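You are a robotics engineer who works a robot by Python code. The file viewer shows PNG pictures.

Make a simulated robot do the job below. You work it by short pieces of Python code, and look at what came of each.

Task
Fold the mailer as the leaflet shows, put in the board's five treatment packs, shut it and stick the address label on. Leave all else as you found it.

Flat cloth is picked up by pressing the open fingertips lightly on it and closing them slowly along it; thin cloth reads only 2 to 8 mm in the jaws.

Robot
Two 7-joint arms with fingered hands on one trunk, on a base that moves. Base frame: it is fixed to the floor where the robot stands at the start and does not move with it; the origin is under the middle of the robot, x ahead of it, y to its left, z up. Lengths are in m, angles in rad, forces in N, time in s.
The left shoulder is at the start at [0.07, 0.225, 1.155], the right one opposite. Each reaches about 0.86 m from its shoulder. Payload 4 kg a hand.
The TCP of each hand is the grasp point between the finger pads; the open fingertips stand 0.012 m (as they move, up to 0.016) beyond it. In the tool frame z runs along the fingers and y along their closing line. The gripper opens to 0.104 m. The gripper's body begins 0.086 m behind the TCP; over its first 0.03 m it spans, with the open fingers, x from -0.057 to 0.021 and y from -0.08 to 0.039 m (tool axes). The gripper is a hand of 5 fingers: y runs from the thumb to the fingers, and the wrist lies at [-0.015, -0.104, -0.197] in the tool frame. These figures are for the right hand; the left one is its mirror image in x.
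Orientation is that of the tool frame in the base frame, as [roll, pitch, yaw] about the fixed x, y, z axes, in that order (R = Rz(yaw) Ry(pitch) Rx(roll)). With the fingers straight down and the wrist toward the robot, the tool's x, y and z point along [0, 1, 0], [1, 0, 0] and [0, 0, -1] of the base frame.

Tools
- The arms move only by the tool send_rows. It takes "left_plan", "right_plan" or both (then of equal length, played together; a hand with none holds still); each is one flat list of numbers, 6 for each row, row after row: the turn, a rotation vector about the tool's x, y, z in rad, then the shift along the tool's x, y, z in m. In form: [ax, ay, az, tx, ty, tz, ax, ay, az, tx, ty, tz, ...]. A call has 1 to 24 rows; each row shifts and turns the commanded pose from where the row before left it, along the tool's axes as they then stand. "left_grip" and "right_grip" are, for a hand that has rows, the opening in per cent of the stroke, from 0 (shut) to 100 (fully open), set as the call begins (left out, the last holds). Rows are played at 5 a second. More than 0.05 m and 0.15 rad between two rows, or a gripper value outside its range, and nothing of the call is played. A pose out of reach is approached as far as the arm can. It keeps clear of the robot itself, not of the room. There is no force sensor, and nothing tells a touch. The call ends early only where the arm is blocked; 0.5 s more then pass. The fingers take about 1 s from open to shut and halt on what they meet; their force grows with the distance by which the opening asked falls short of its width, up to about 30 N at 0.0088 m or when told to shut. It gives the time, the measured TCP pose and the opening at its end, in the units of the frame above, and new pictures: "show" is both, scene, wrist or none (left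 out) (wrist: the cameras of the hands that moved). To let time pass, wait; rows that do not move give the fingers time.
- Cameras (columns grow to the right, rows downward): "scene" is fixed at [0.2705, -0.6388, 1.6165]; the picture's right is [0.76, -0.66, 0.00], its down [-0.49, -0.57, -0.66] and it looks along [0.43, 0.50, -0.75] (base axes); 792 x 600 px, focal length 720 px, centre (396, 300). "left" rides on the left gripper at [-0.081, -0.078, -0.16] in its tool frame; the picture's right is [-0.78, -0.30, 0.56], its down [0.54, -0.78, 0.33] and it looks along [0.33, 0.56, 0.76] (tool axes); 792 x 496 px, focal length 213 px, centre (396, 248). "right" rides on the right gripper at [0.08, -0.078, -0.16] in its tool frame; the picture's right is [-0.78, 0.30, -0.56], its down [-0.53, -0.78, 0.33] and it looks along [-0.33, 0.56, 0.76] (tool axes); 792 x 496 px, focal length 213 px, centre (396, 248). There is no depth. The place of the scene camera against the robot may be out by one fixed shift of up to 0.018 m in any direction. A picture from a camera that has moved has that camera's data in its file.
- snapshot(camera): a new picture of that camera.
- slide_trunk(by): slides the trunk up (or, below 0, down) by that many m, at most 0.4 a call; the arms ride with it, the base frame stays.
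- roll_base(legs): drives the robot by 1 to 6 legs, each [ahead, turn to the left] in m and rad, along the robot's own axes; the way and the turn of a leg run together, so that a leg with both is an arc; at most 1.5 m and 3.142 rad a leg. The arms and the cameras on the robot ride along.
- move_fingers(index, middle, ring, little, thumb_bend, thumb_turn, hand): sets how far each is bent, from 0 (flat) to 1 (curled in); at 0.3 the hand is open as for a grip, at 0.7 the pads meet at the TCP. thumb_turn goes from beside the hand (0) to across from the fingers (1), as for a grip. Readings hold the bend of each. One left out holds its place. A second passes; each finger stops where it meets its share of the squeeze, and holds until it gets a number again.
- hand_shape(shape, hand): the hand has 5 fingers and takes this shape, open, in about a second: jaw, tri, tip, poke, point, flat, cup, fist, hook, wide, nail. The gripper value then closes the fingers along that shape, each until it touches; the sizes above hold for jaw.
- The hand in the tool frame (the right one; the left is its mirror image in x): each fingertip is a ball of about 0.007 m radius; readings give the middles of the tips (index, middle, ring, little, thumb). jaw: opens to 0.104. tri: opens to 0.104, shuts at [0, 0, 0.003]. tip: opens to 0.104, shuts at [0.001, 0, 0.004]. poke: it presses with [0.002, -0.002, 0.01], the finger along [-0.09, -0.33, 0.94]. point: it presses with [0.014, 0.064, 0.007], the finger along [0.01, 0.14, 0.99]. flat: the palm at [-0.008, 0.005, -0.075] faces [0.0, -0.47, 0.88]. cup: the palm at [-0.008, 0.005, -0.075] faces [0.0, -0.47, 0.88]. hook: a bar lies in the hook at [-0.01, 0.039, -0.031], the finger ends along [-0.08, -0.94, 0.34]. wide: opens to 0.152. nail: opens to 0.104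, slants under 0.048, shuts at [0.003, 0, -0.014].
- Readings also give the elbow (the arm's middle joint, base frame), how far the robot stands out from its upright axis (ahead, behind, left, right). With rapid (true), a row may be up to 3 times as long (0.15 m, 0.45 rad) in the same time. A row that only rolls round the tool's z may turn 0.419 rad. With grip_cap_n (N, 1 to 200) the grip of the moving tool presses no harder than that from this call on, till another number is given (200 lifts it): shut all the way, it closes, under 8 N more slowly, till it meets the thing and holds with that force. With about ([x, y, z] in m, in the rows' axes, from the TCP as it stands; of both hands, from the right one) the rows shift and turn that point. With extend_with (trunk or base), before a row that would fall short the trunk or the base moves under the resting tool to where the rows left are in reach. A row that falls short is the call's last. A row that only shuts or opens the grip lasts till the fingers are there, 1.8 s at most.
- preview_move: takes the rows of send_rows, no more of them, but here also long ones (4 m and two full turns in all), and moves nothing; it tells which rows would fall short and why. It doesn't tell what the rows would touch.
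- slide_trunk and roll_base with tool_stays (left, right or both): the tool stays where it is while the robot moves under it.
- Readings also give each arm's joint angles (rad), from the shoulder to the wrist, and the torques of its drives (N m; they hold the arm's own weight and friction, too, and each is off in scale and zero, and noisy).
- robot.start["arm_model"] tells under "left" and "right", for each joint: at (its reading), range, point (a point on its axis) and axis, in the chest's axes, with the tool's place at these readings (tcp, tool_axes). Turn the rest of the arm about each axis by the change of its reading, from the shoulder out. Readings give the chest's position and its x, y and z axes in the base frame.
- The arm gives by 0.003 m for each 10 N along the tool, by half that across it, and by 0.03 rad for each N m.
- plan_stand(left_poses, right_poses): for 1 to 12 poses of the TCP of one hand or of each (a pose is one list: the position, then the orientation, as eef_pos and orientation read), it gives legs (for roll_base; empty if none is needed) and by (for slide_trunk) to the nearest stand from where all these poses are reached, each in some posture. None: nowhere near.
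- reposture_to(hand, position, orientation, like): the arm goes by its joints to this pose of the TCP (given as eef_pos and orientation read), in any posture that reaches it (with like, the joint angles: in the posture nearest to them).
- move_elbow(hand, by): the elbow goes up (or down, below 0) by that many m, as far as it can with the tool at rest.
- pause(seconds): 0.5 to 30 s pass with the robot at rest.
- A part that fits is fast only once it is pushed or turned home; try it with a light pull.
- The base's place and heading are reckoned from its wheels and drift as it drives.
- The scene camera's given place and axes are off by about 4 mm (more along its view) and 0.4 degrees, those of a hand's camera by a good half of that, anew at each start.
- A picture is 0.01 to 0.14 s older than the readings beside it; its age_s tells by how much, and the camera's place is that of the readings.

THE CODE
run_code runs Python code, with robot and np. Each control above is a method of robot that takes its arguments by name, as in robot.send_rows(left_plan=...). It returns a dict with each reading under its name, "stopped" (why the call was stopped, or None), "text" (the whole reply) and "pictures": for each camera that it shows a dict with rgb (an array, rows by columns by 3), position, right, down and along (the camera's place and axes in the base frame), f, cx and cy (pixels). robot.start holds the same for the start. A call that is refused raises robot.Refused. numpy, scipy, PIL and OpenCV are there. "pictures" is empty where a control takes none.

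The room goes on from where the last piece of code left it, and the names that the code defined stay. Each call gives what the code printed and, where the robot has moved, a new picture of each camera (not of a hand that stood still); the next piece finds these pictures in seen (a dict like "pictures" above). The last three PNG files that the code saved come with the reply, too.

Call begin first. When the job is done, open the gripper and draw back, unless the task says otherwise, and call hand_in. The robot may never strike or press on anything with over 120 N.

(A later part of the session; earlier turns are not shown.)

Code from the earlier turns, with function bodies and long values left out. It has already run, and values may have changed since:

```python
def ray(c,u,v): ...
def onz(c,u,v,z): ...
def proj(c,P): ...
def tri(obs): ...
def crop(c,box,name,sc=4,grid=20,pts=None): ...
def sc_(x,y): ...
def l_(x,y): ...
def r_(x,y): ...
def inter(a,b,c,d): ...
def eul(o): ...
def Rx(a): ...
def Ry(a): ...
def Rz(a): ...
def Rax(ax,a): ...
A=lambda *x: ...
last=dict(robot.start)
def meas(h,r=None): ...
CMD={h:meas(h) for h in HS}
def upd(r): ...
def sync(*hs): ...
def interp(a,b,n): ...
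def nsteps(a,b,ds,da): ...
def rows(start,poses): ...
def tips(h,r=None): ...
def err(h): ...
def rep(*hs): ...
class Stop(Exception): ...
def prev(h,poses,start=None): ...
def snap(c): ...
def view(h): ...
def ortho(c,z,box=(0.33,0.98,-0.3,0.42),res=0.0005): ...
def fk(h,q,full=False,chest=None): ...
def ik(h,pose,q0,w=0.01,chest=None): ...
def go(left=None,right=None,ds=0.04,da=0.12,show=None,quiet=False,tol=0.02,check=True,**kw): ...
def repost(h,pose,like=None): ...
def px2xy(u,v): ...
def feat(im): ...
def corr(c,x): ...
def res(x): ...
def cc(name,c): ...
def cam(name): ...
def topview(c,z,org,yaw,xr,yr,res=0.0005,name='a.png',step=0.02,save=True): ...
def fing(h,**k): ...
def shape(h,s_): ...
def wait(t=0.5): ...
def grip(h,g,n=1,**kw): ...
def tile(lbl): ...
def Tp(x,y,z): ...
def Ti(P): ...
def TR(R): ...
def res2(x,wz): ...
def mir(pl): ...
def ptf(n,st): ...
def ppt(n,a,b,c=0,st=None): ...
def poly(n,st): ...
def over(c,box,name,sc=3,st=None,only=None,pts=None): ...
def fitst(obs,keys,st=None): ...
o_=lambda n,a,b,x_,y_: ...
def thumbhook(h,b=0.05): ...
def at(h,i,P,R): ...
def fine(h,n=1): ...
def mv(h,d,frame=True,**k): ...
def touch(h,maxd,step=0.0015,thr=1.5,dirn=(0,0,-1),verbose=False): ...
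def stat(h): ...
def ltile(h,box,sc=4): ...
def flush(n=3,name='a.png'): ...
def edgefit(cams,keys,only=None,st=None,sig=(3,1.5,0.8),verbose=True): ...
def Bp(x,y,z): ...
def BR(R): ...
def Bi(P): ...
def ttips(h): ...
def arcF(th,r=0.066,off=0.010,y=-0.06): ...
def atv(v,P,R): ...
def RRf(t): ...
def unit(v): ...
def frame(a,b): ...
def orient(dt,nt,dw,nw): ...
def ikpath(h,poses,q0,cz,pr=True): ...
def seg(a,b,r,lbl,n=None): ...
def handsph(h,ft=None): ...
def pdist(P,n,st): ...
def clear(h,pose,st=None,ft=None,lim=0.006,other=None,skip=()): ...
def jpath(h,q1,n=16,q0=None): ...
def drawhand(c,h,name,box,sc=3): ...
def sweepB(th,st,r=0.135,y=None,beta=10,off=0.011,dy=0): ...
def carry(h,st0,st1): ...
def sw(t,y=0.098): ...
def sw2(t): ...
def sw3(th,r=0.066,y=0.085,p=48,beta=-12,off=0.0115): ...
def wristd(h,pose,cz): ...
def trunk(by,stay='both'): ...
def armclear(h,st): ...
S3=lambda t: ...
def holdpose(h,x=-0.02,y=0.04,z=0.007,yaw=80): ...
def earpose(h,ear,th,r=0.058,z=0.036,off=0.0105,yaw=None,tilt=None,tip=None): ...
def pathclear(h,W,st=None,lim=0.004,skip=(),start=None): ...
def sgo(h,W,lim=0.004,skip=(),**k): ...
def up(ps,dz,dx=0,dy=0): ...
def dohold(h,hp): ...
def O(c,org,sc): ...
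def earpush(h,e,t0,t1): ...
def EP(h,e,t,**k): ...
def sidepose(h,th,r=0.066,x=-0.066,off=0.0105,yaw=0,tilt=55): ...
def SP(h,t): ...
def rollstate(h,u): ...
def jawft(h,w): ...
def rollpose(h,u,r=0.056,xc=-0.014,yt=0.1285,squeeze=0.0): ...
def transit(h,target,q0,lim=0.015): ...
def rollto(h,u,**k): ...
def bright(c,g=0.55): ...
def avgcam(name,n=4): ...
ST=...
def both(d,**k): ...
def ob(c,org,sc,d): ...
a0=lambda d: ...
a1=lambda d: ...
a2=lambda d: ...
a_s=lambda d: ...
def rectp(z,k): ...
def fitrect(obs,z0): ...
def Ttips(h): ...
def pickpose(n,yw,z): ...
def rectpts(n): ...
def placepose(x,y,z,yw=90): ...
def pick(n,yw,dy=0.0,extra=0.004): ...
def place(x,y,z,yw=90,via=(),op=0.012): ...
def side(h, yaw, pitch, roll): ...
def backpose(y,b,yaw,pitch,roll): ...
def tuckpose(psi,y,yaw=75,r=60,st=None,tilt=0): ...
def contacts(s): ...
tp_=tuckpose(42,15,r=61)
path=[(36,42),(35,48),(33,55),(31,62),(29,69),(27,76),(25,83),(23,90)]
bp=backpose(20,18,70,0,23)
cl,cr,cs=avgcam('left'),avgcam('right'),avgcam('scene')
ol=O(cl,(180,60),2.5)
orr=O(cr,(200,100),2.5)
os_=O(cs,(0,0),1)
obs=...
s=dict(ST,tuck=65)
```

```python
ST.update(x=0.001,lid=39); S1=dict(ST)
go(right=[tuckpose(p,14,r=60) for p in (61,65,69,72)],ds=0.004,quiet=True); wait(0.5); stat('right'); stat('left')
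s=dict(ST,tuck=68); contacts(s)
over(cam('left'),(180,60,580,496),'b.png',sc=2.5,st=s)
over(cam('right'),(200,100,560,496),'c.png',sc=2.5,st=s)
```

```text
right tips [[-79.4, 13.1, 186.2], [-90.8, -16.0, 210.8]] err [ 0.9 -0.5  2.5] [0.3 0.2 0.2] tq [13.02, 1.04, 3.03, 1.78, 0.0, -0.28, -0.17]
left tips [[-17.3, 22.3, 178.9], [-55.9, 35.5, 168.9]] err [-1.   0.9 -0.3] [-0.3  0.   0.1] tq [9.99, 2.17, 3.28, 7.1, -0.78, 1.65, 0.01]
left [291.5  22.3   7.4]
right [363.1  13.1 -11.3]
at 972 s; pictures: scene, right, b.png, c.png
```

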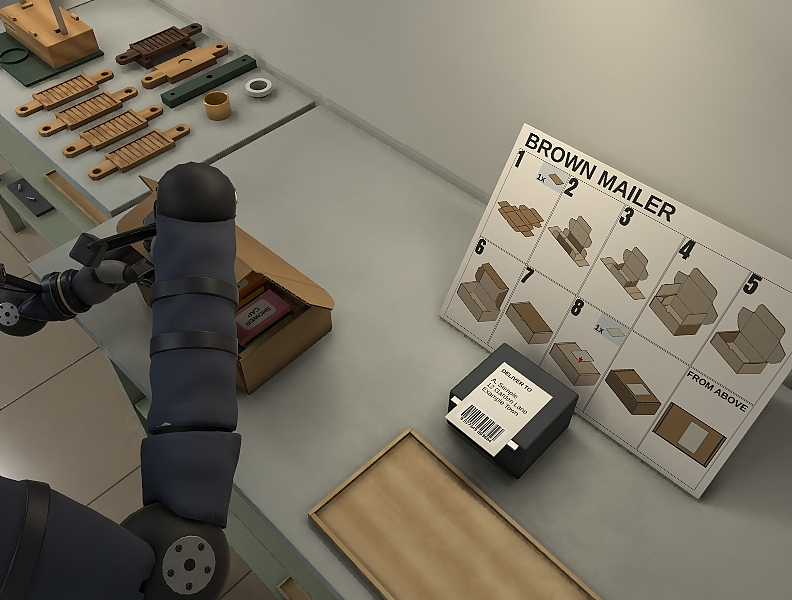

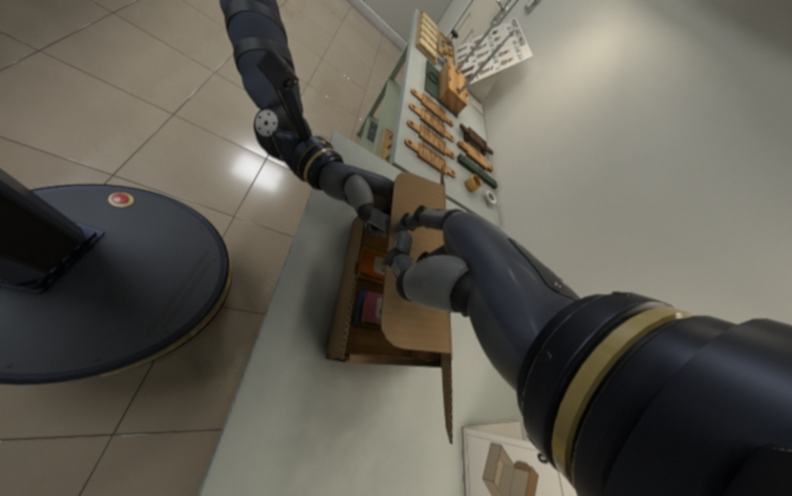

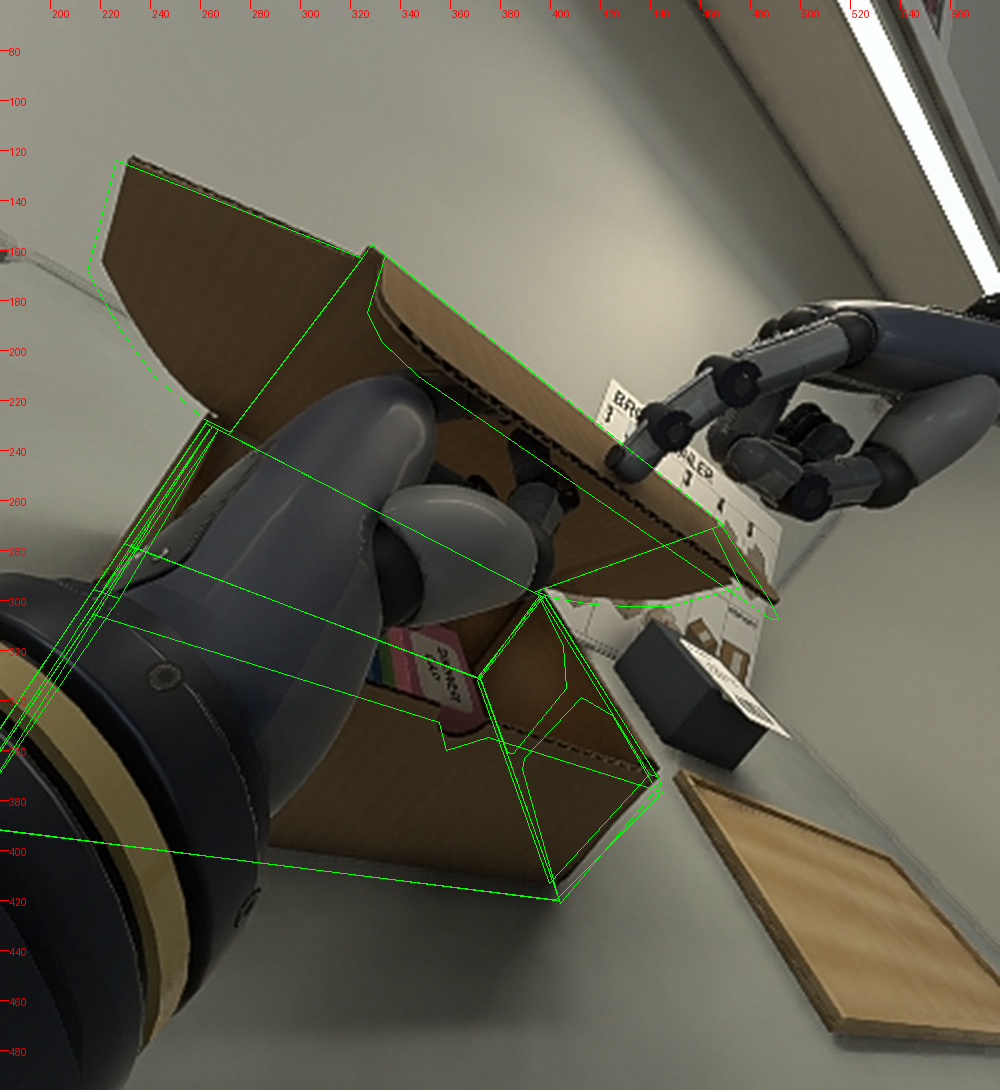

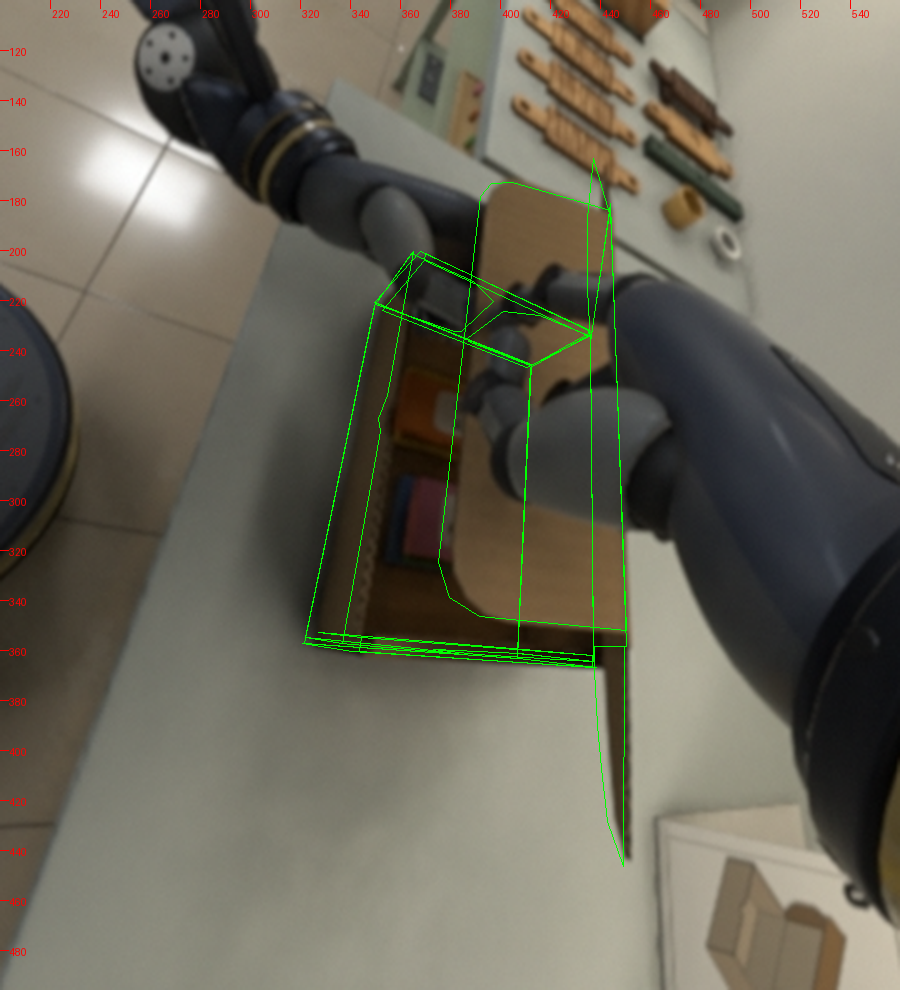

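```python
ST.update(x=0.005,lid=40.5,tuck=61); S1=dict(ST); contacts(ST)
def minclear(h,ps,st,skip=(),excl=()):
    o=clear(h,ps,st,lim=0.03,skip=skip); o={k:v for k,v in o.items() if not any(k.startswith(e) for e in excl)}
    k=min(o,key=o.get) if o else None; return (o[k],k) if k else (30,None)
res=[]
for y in (30,55,80):
  for b in (25,35,45):
    for yaw in (60,75,88):
      for pitch in (-15,0,10):
        for roll in (-15,0,15,30):
            ps=backpose(y,b,yaw,pitch,roll); m=minclear('left',ps,dict(ST,tuck=95),excl=('index_tip/lid','index/lid'))
            m2=clear('left',ps,ST,lim=0.02).get('index/lid',20)
            res.append((min(m[0],m2+6),m,m2,y,b,yaw,pitch,roll))
for y in (30,55,80):
    for r_ in sorted([r_ for r_ in res if r_[3]==y],key=lambda r_:-r_[0])[:4]: print(r_)
```

```text
left [294.3  22.4   6.8]
right [364.4  13.2  -8.3]
(-5, (-5, 'thumb/tuck'), 1, 30, 45, 75, -15, 30)
(-6, (-6, 'thumb/tuck'), 1, 30, 25, 88, 0, 30)
(-6, (-6, 'thumb/tuck'), -4, 30, 45, 88, -15, -15)
(-7, (-7, 'thumb_tip/tuck'), 1, 30, 25, 88, 0, 0)
(-1, (-1, 'little/TL'), -2, 55, 45, 88, -15, 30)
(-3, (-3, 'thumb/tuck'), -2, 55, 35, 88, -15, 30)
(-3, (-3, 'thumb/tuck'), 1, 55, 45, 75, -15, 30)
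(-4, (-4, 'thumb/tuck'), 1, 55, 25, 88, 0, 30)
(5, (5, 'middle/tuck'), 2, 80, 45, 88, 10, -15)
(4, (4, 'index/dL'), 1, 80, 35, 88, 0, 15)
(4, (4, 'index/dL'), 1, 80, 45, 75, -15, 30)
(3, (3, 'index/dL'), 1, 80, 45, 88, 0, 0)
at 972 s; pictures: none, as the robot has not moved
```

```python
W=[tuckpose(p,14,r=58,st=dict(ST,lid=l)) for l,p in ((40,60),(36,52),(30,45),(22,38),(14,32),(8,24))]
go(right=W,ds=0.008,quiet=True); mv('right',(0.0,0,0.04),quiet=True)
go(left=up(CMD['left'],0.01,-0.07,0.10),ds=0.02,quiet=True); wait(1.5)
ST.update(lid=11,tuck=30,B=88)
cl,cr,cs=avgcam('left'),avgcam('right'),avgcam('scene')
over(cl,(180,60,580,496),'b.png',sc=2.5)
over(cr,(200,100,560,496),'c.png',sc=2.5)
```

```text
at 981 s; pictures: scene, right, left, b.png, c.png
```

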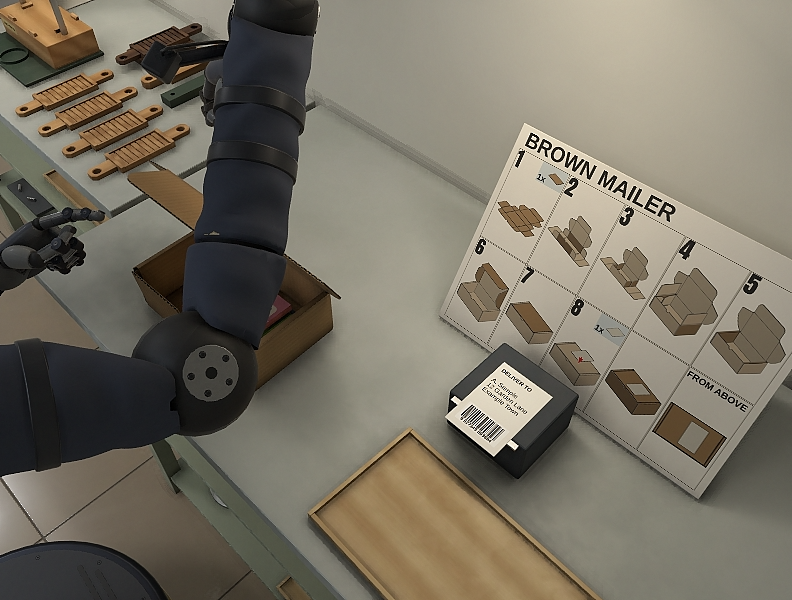

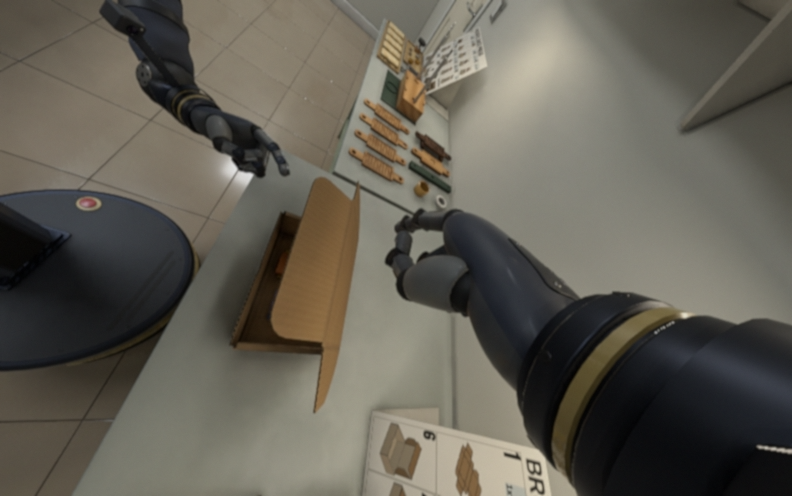

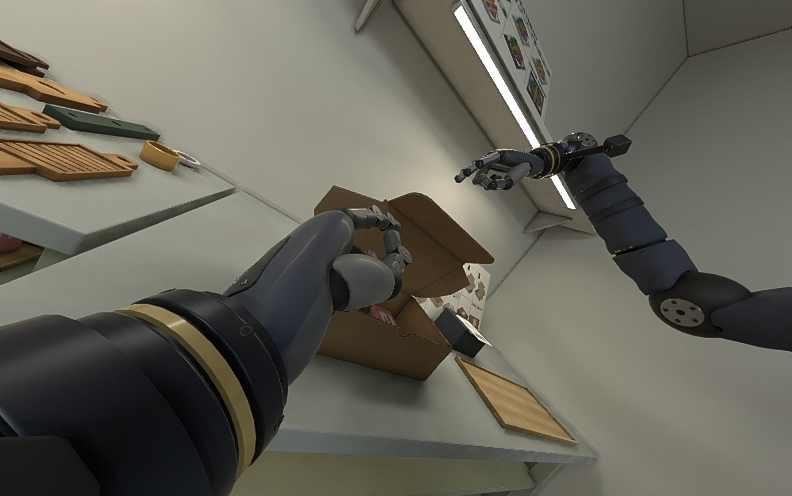

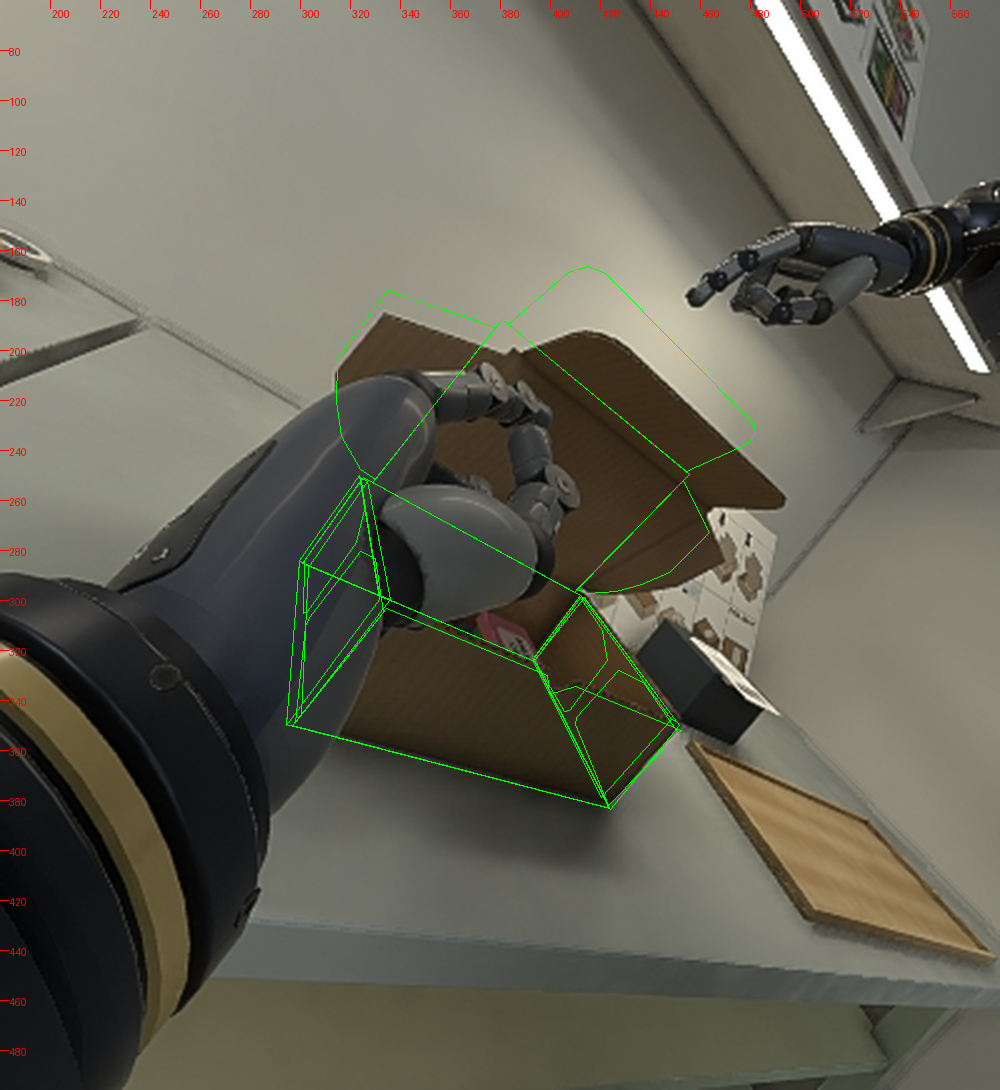

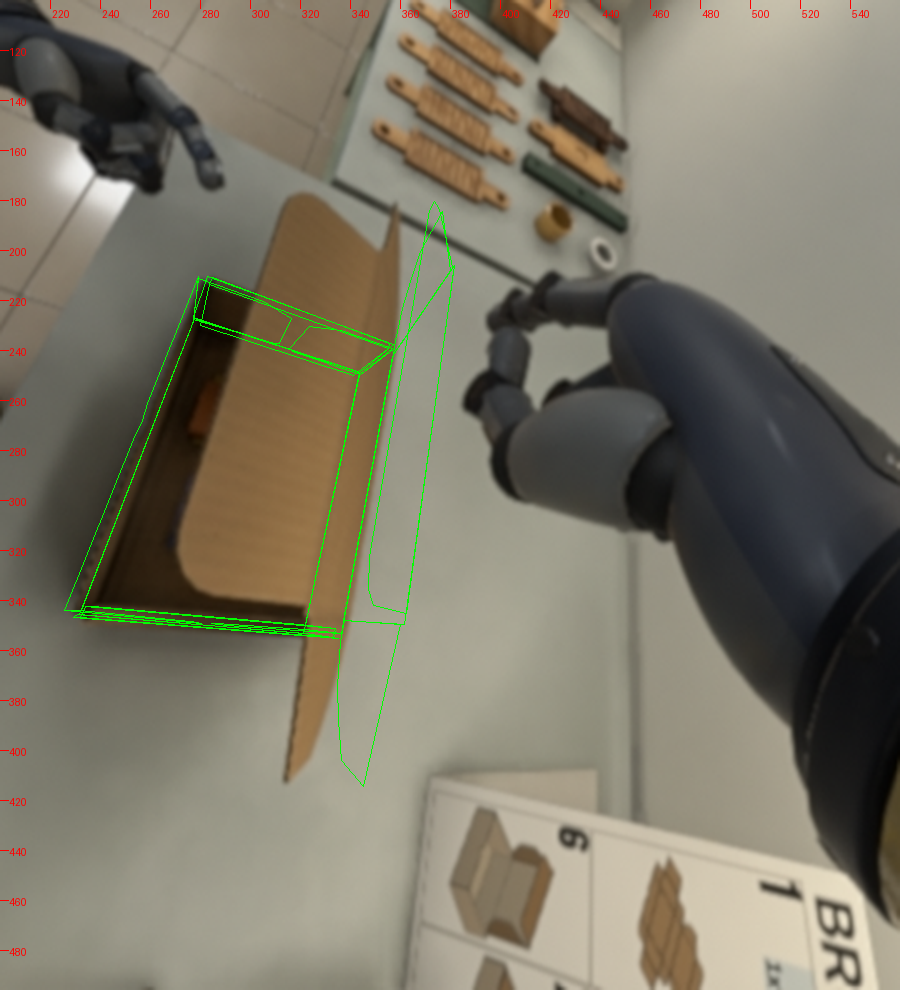

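```python
ol=O(cl,(180,60),2.5); orr=O(cr,(200,100),2.5); os_=O(cs,(0,0),1)
obs=[ol('lid',304,107,513,350),ol('dL',274,176,384,314),ol('dR',274,-176,724,560),ol('F',-154.5,-115,679,722),ol('F',-76.5,-116,610,803),ol('SR',77.5,-196,583,593),
ol('tuck',371,97,582,332),ol('tuck',371,-97,787,501),orr('F',-154.5,-115,78,616),orr('dR',274,-176,286,783),orr('dL',274,176,396,204),orr('lid',304,-107,305,620),orr('tuck',371,-97,190,582),orr('tuck',371,97,295,195),os_('SR',77.5,-119,333,326),os_('F',-154.5,115,131,269)]
s=fitst(obs,['x','y','yaw','F','lid','tuck','dL','dR'],dict(ST,tuck=45,lid=28,B=89))
ST.update(s)
over(cr,(200,100,560,496),'c.png',sc=2.5); over(cs,(70,130,360,440),'a.png',sc=3)
def pinchpose(a,y,st=None,yaw=88):
    st=st or ST; lean=st['B']+st['lid']-90
    R=BR(Ry(-lean)@Rz(-yaw)@np.array([[0,0,1],[0,1,0],[-1,0,0]],float))
    return (ppt('lid',a,y,-1.5,st=st)-R@A(0,0,0.003),R)
pp=pinchpose(272,120)
print(pp[1].round(2))
for q0 in (last['left_joint angles'],[0.8,0.8,-1.2,1.3,2.4,-0.6,0]):
    print(ik('left',pp,q0))
print(prev('left',[up(pp,0,-0.05,0.13),up(pp,0,0,0.1),pp])[:300])
```

```text
{'x': 0.0095, 'y': -0.0278, 'yaw': 2.1, 'F': 85.9, 'lid': 28.1, 'tuck': 36.9, 'dL': 3.5, 'dR': 1.5} res [-1.2 -0.5 -1.1 -0.1 -0.1  0.4 -0.6  0.8 -1.8 -0.8 -0.6  0.2  5.6  0.6 -1.9  1.6 -0.5 -0.3  0.1  0.9  0.2 -1.   2.7 -0.9 -2.7 -1.9  2.5 -1.4  1.3  1.3  2.4
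  2. ]
[[ 0.45  0.88  0.15]
 [ 0.06  0.14 -0.99]
 [-0.89  0.46  0.02]]
(array([ 0.6202,  0.8179, -1.233 ,  1.3484,  0.6753,  0.832 ,  1.5027]), np.float64(0.00016665765784712263))
(array([ 0.201 ,  0.4712, -0.3229,  1.3488,  2.6833, -0.7735, -0.9292]), np.float64(0.00011471182826491966))
every row is in reach
left fingertips at the last pose, as now bent (base frame): [[0.612, 0.153, 1.025], [0.553, 0.201, 0.971], [0.556, 0.207, 0.956], [0.561, 0.212, 0.946], [0.578, 0.175, 1.014]]
at 981 s; pictures: scene, c.png, a.png
```

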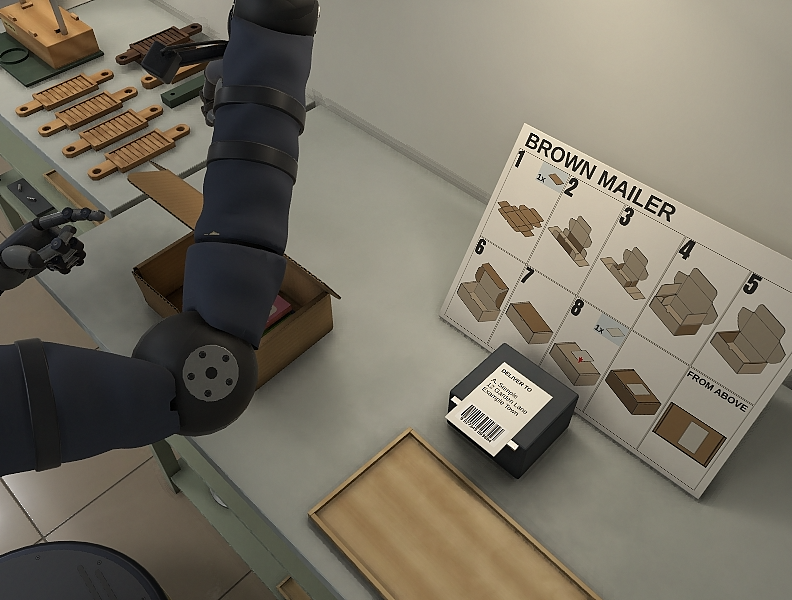

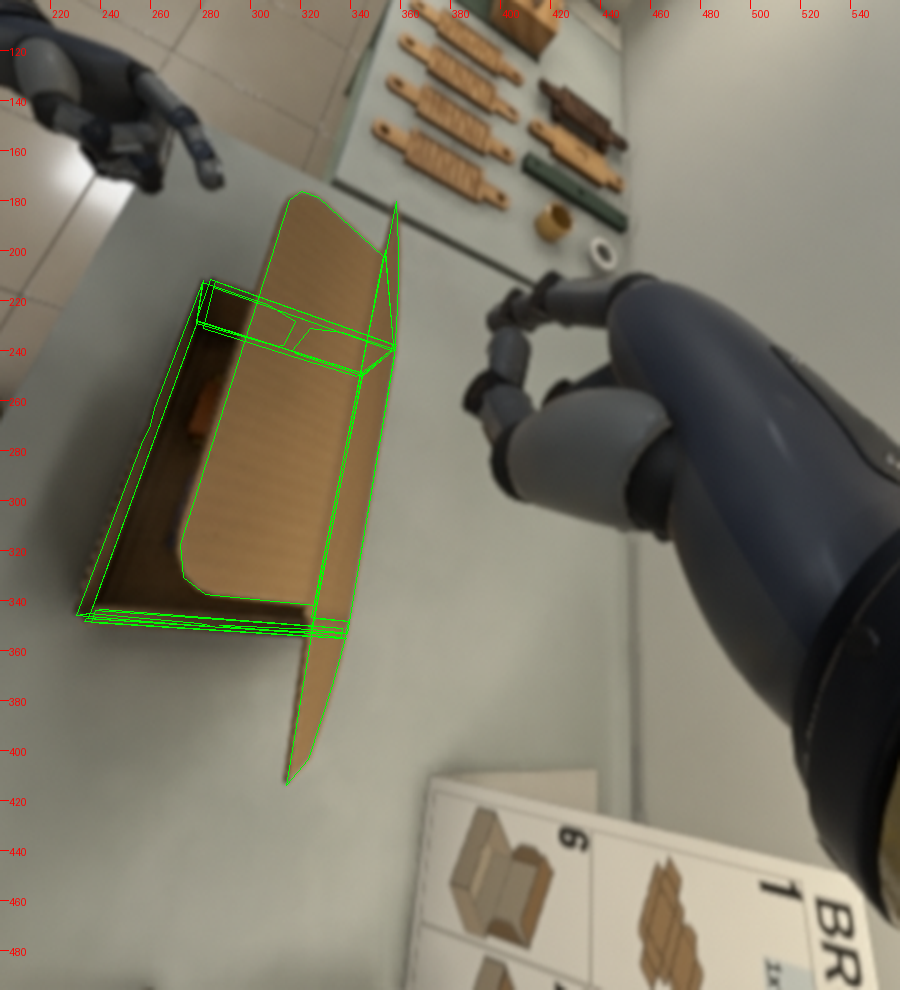

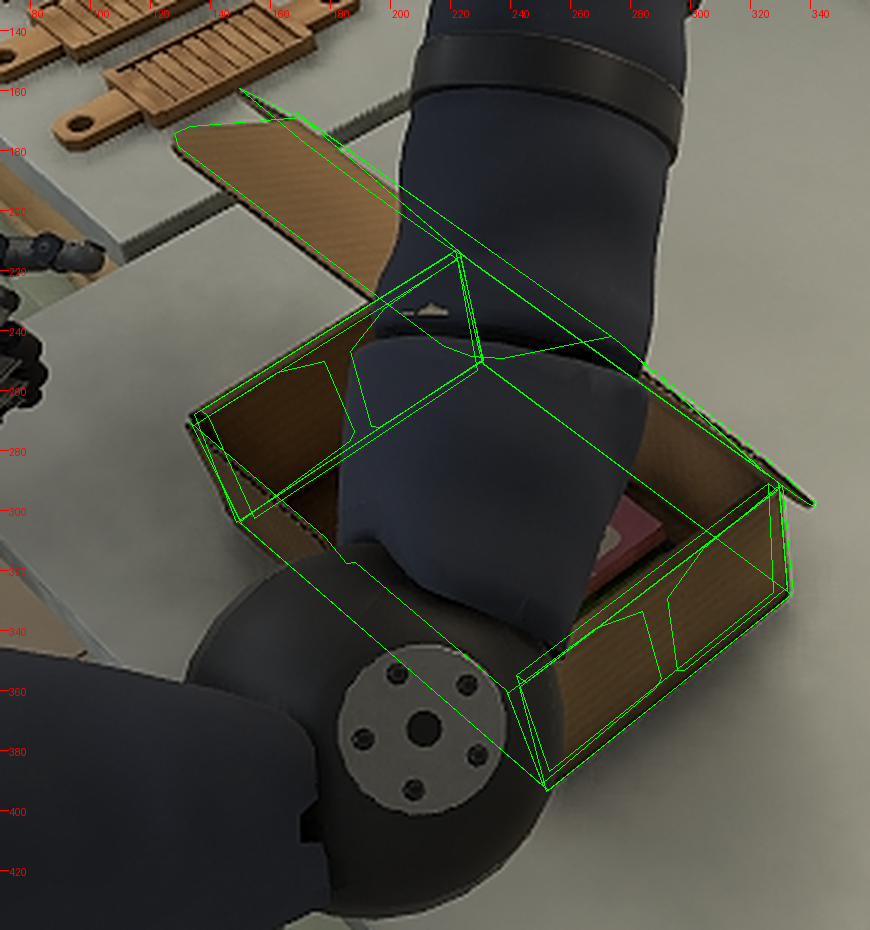

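```python
shape('left','jaw'); grip('left',50,n=5,grip_cap_n=200); wait(1)
pp=pinchpose(274,121)
W=[up(pp,0.01,-0.08,0.085),up(pp,0,0,0.085),pp]
print(pathclear('left',W,lim=0.008), clear('left',pp,dict(ST,tuck=100),lim=0.012))
sgo('left',W[:2]); fine('left'); sgo('left',[pp],ds=0.015); fine('left'); stat('left')
over(cam('left'),(180,60,580,496),'b.png',sc=2.5)
over(cam('right'),(200,60,560,400),'c.png',sc=2.5)
```

```text
{} {}
left tips [[50.5, 121.9, 203.6], [-6.2, 120.9, 168.9]] err [ 0.1  1.2 -0.8] [-0.1  0.5 -0.1] tq [13.29, 6.31, 5.32, 3.54, -0.06, 1.38, -0.1]
at 991 s; pictures: scene, left, b.png, c.png
```

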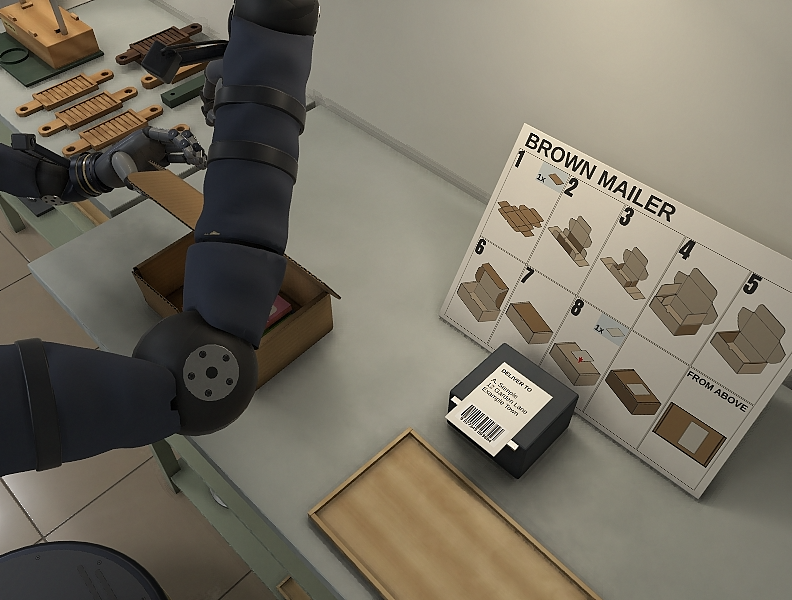

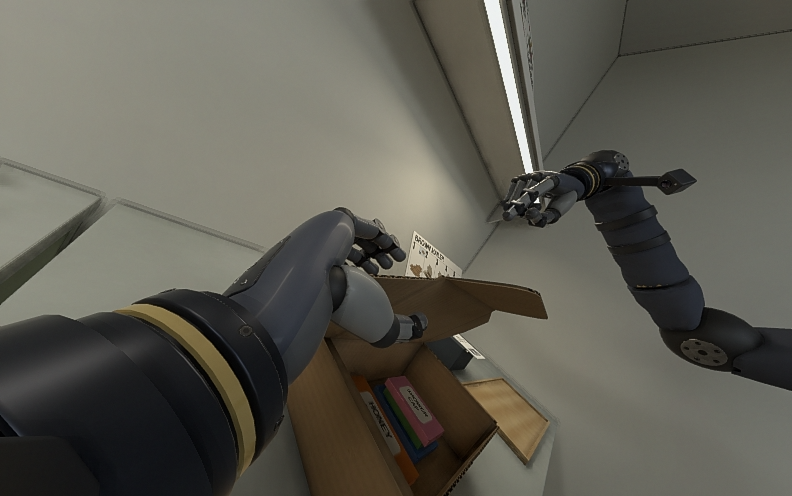

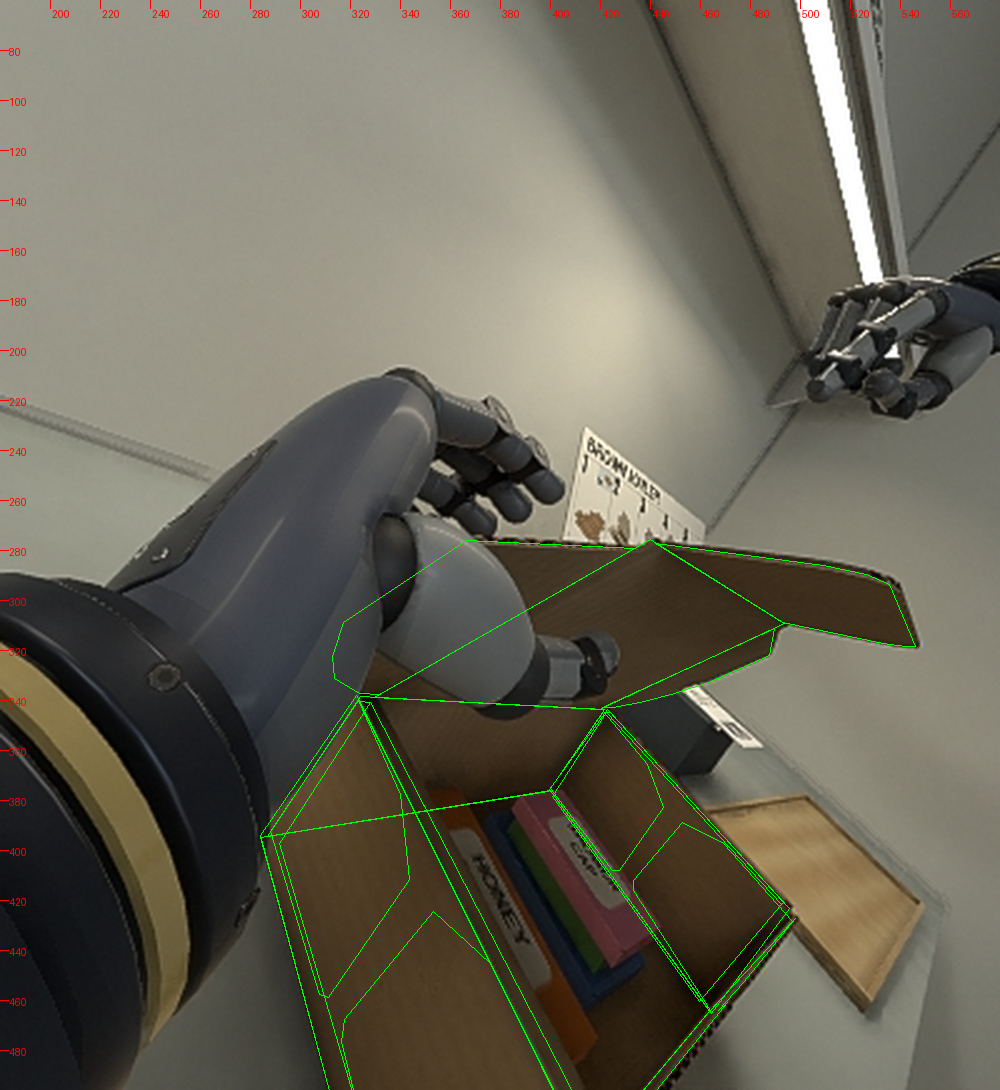

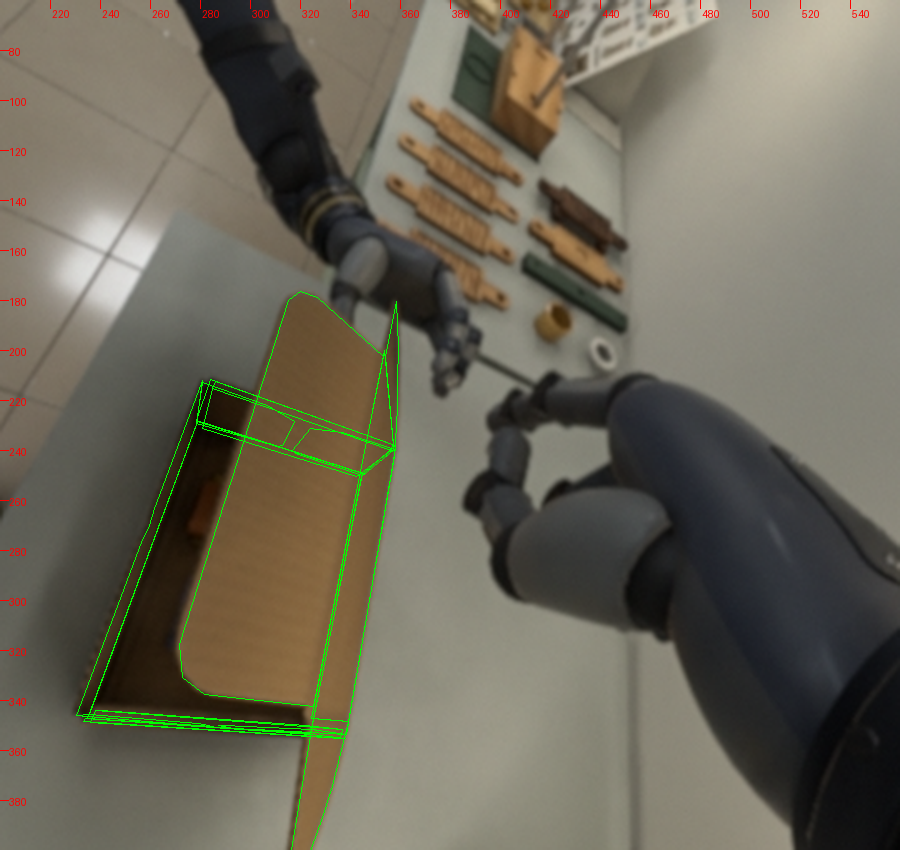

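```python
go(left=up(pp,0,0,-0.004),quiet=True); grip('left',0,n=2); wait(1); stat('left'); print(last['left_gripper_width'],ttips('left'))
S1=dict(ST)
W=[up(tuckpose(30,80,r=58),0.04),tuckpose(28,80,r=58)]
print(pathclear('right',W+[tuckpose(p,80,r=58) for p in range(40,101,10)],skip=('tuck',)))
sgo('right',W[:1]); fine('right'); go(right=W[1],ds=0.015,quiet=True)
go(right=[tuckpose(p,80,r=58) for p in range(35,81,5)],ds=0.005,quiet=True); wait(0.5); stat('right'); stat('left')
s=dict(ST,tuck=74); contacts(s)
over(cam('left'),(240,160,600,496),'b.png',sc=3,st=s)
over(cam('right'),(200,100,560,496),'c.png',sc=2.5,st=s)
```

```text
left tips [[22.8, 116.4, 191.2], [16.4, 116.7, 180.4]] err [-0.5 -0.1 -0.8] [-0.1  0.1 -0.1] tq [11.87, 5.79, 4.08, 3.64, -0.16, 1.0, -0.01]
0.0 [[ 22.8 116.4 191.2]
 [ 32.  117.  176.9]
 [ 40.2 119.6 161.7]
 [ 43.9 131.7 147.1]
 [ 16.4 116.7 180.4]]
{}
right tips [[-50.9, 81.4, 209.9], [-62.3, 51.6, 235.4]] err [-0.9  1.1  4. ] [ 0.6 -0.1 -0.1] tq [14.17, -0.82, 2.94, 1.76, -0.1, -0.1, -0.15]
left tips [[23.7, 117.3, 190.9], [16.3, 118.7, 179.0]] err [ 0.4  0.8 -1.1] [ 0.  -0.3 -0.2] tq [13.35, 5.88, 6.36, 4.45, 0.45, 1.11, 0.18]
left [279.6 117.3  -3.5]
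right [363.5  81.4 -10.5]
at 1003 s; pictures: scene, right, left, b.png, c.png
```

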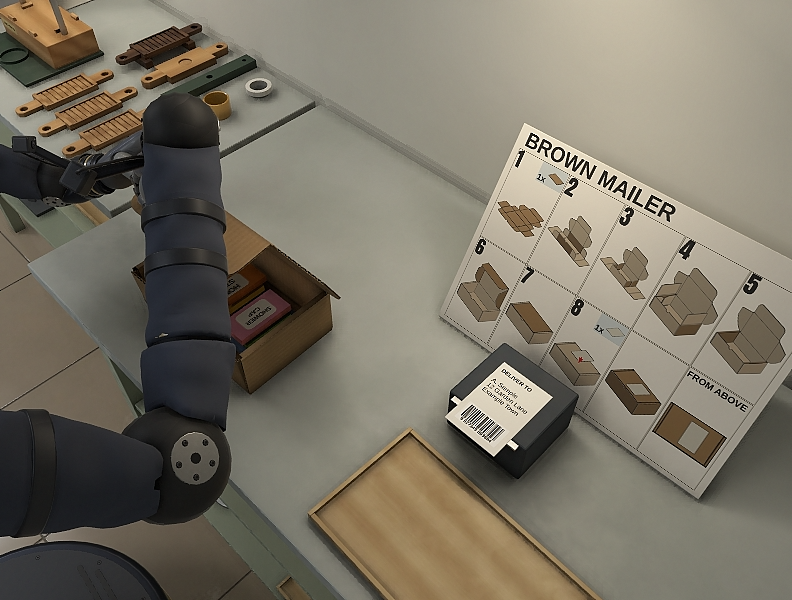

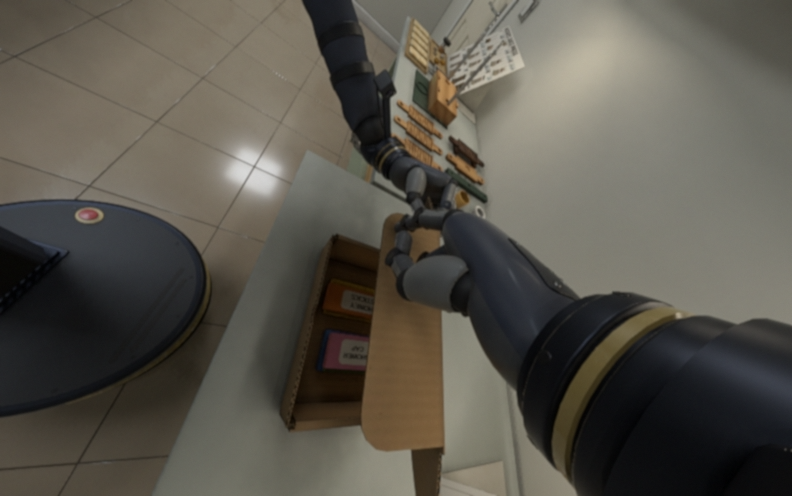

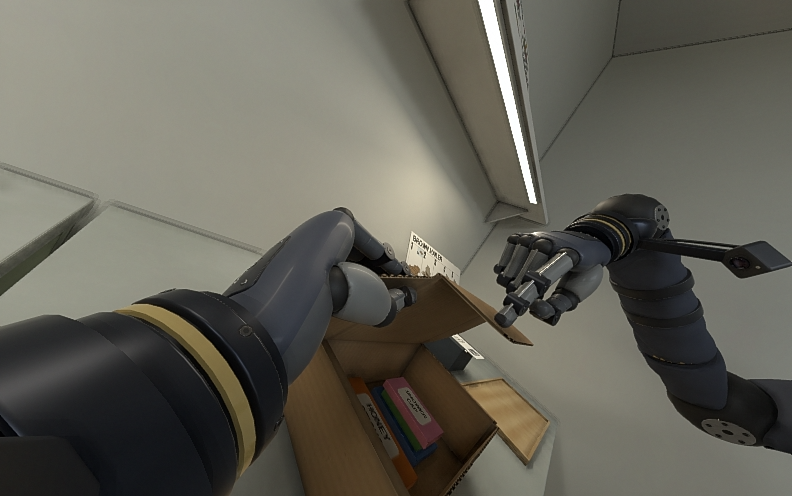

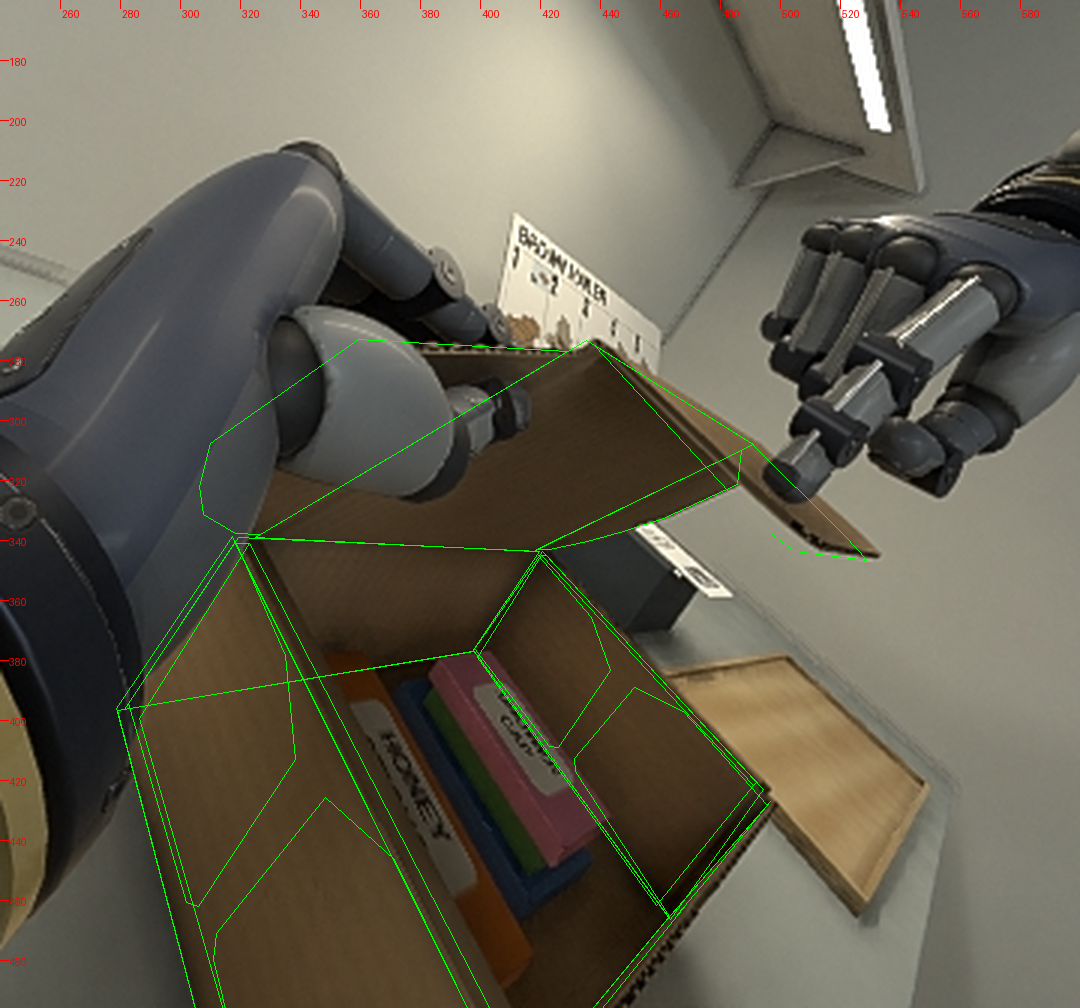

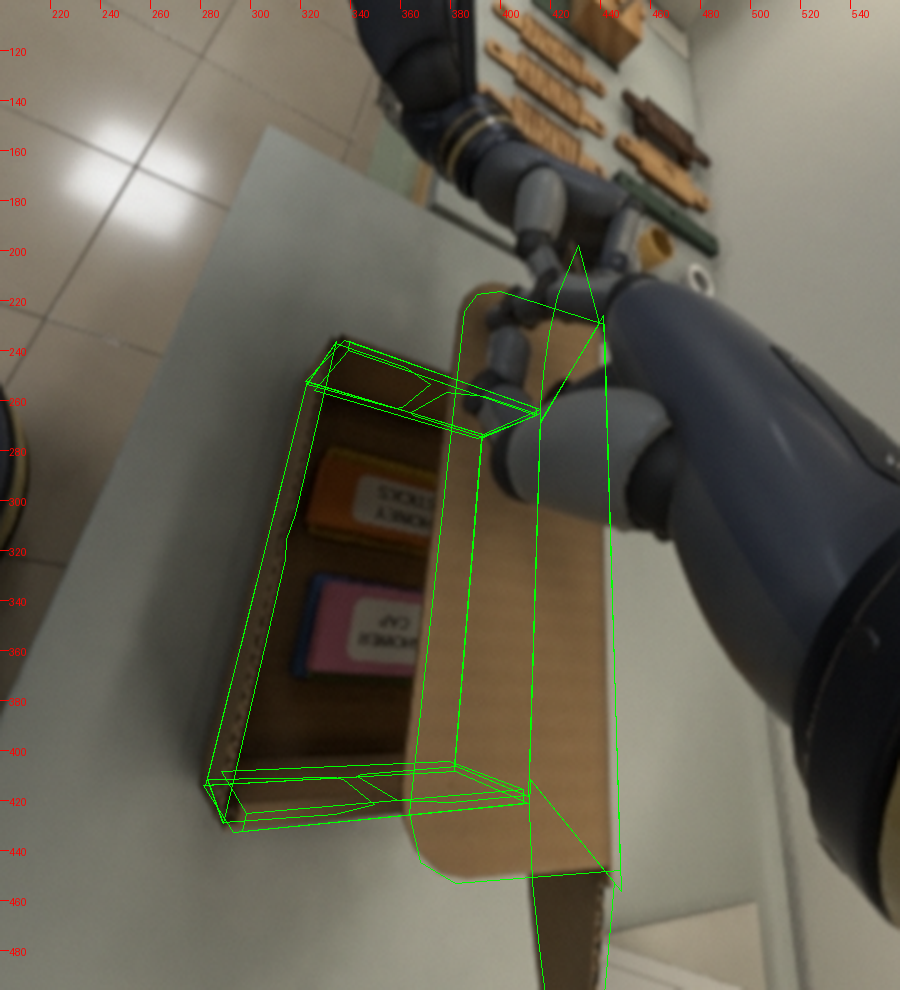

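```python
go(right=[tuckpose(p,80,r=57) for p in range(85,109,4)],ds=0.005,quiet=True); wait(0.5); stat('right'); stat('left')
s=dict(ST,tuck=95); contacts(s)
over(cam('left'),(240,160,600,496),'b.png',sc=3,st=s)
go(right=[tuckpose(p,80,r=57) for p in range(100,40,-8)],ds=0.01,quiet=True); mv('right',(0,-0.03,0.04),quiet=True); wait(1.5)
s=dict(ST,tuck=68)
cl,cr=avgcam('left'),avgcam('right')
over(cl,(240,160,600,496),'a.png',sc=3,st=s)
over(cr,(200,100,560,496),'c.png',sc=2.5,st=s)
```

```text
right tips [[-40.6, 81.7, 188.7], [-53.7, 53.6, 214.8]] err [-1.4  3.   7. ] [ 0.5 -0.1  0.1] tq [14.78, -0.33, 3.13, 1.79, -0.3, 0.06, -0.16]
left tips [[24.0, 117.2, 191.1], [17.2, 117.4, 179.6]] err [ 0.7  0.8 -0.9] [ 0.  -0.3 -0. ] tq [13.63, 5.83, 5.52, 4.05, 0.13, 1.27, 0.15]
left [279.6 117.2  -3.8]
right [358.2  81.7  -7.7]
at 1010 s; pictures: scene, right, b.png, a.png, c.png
```

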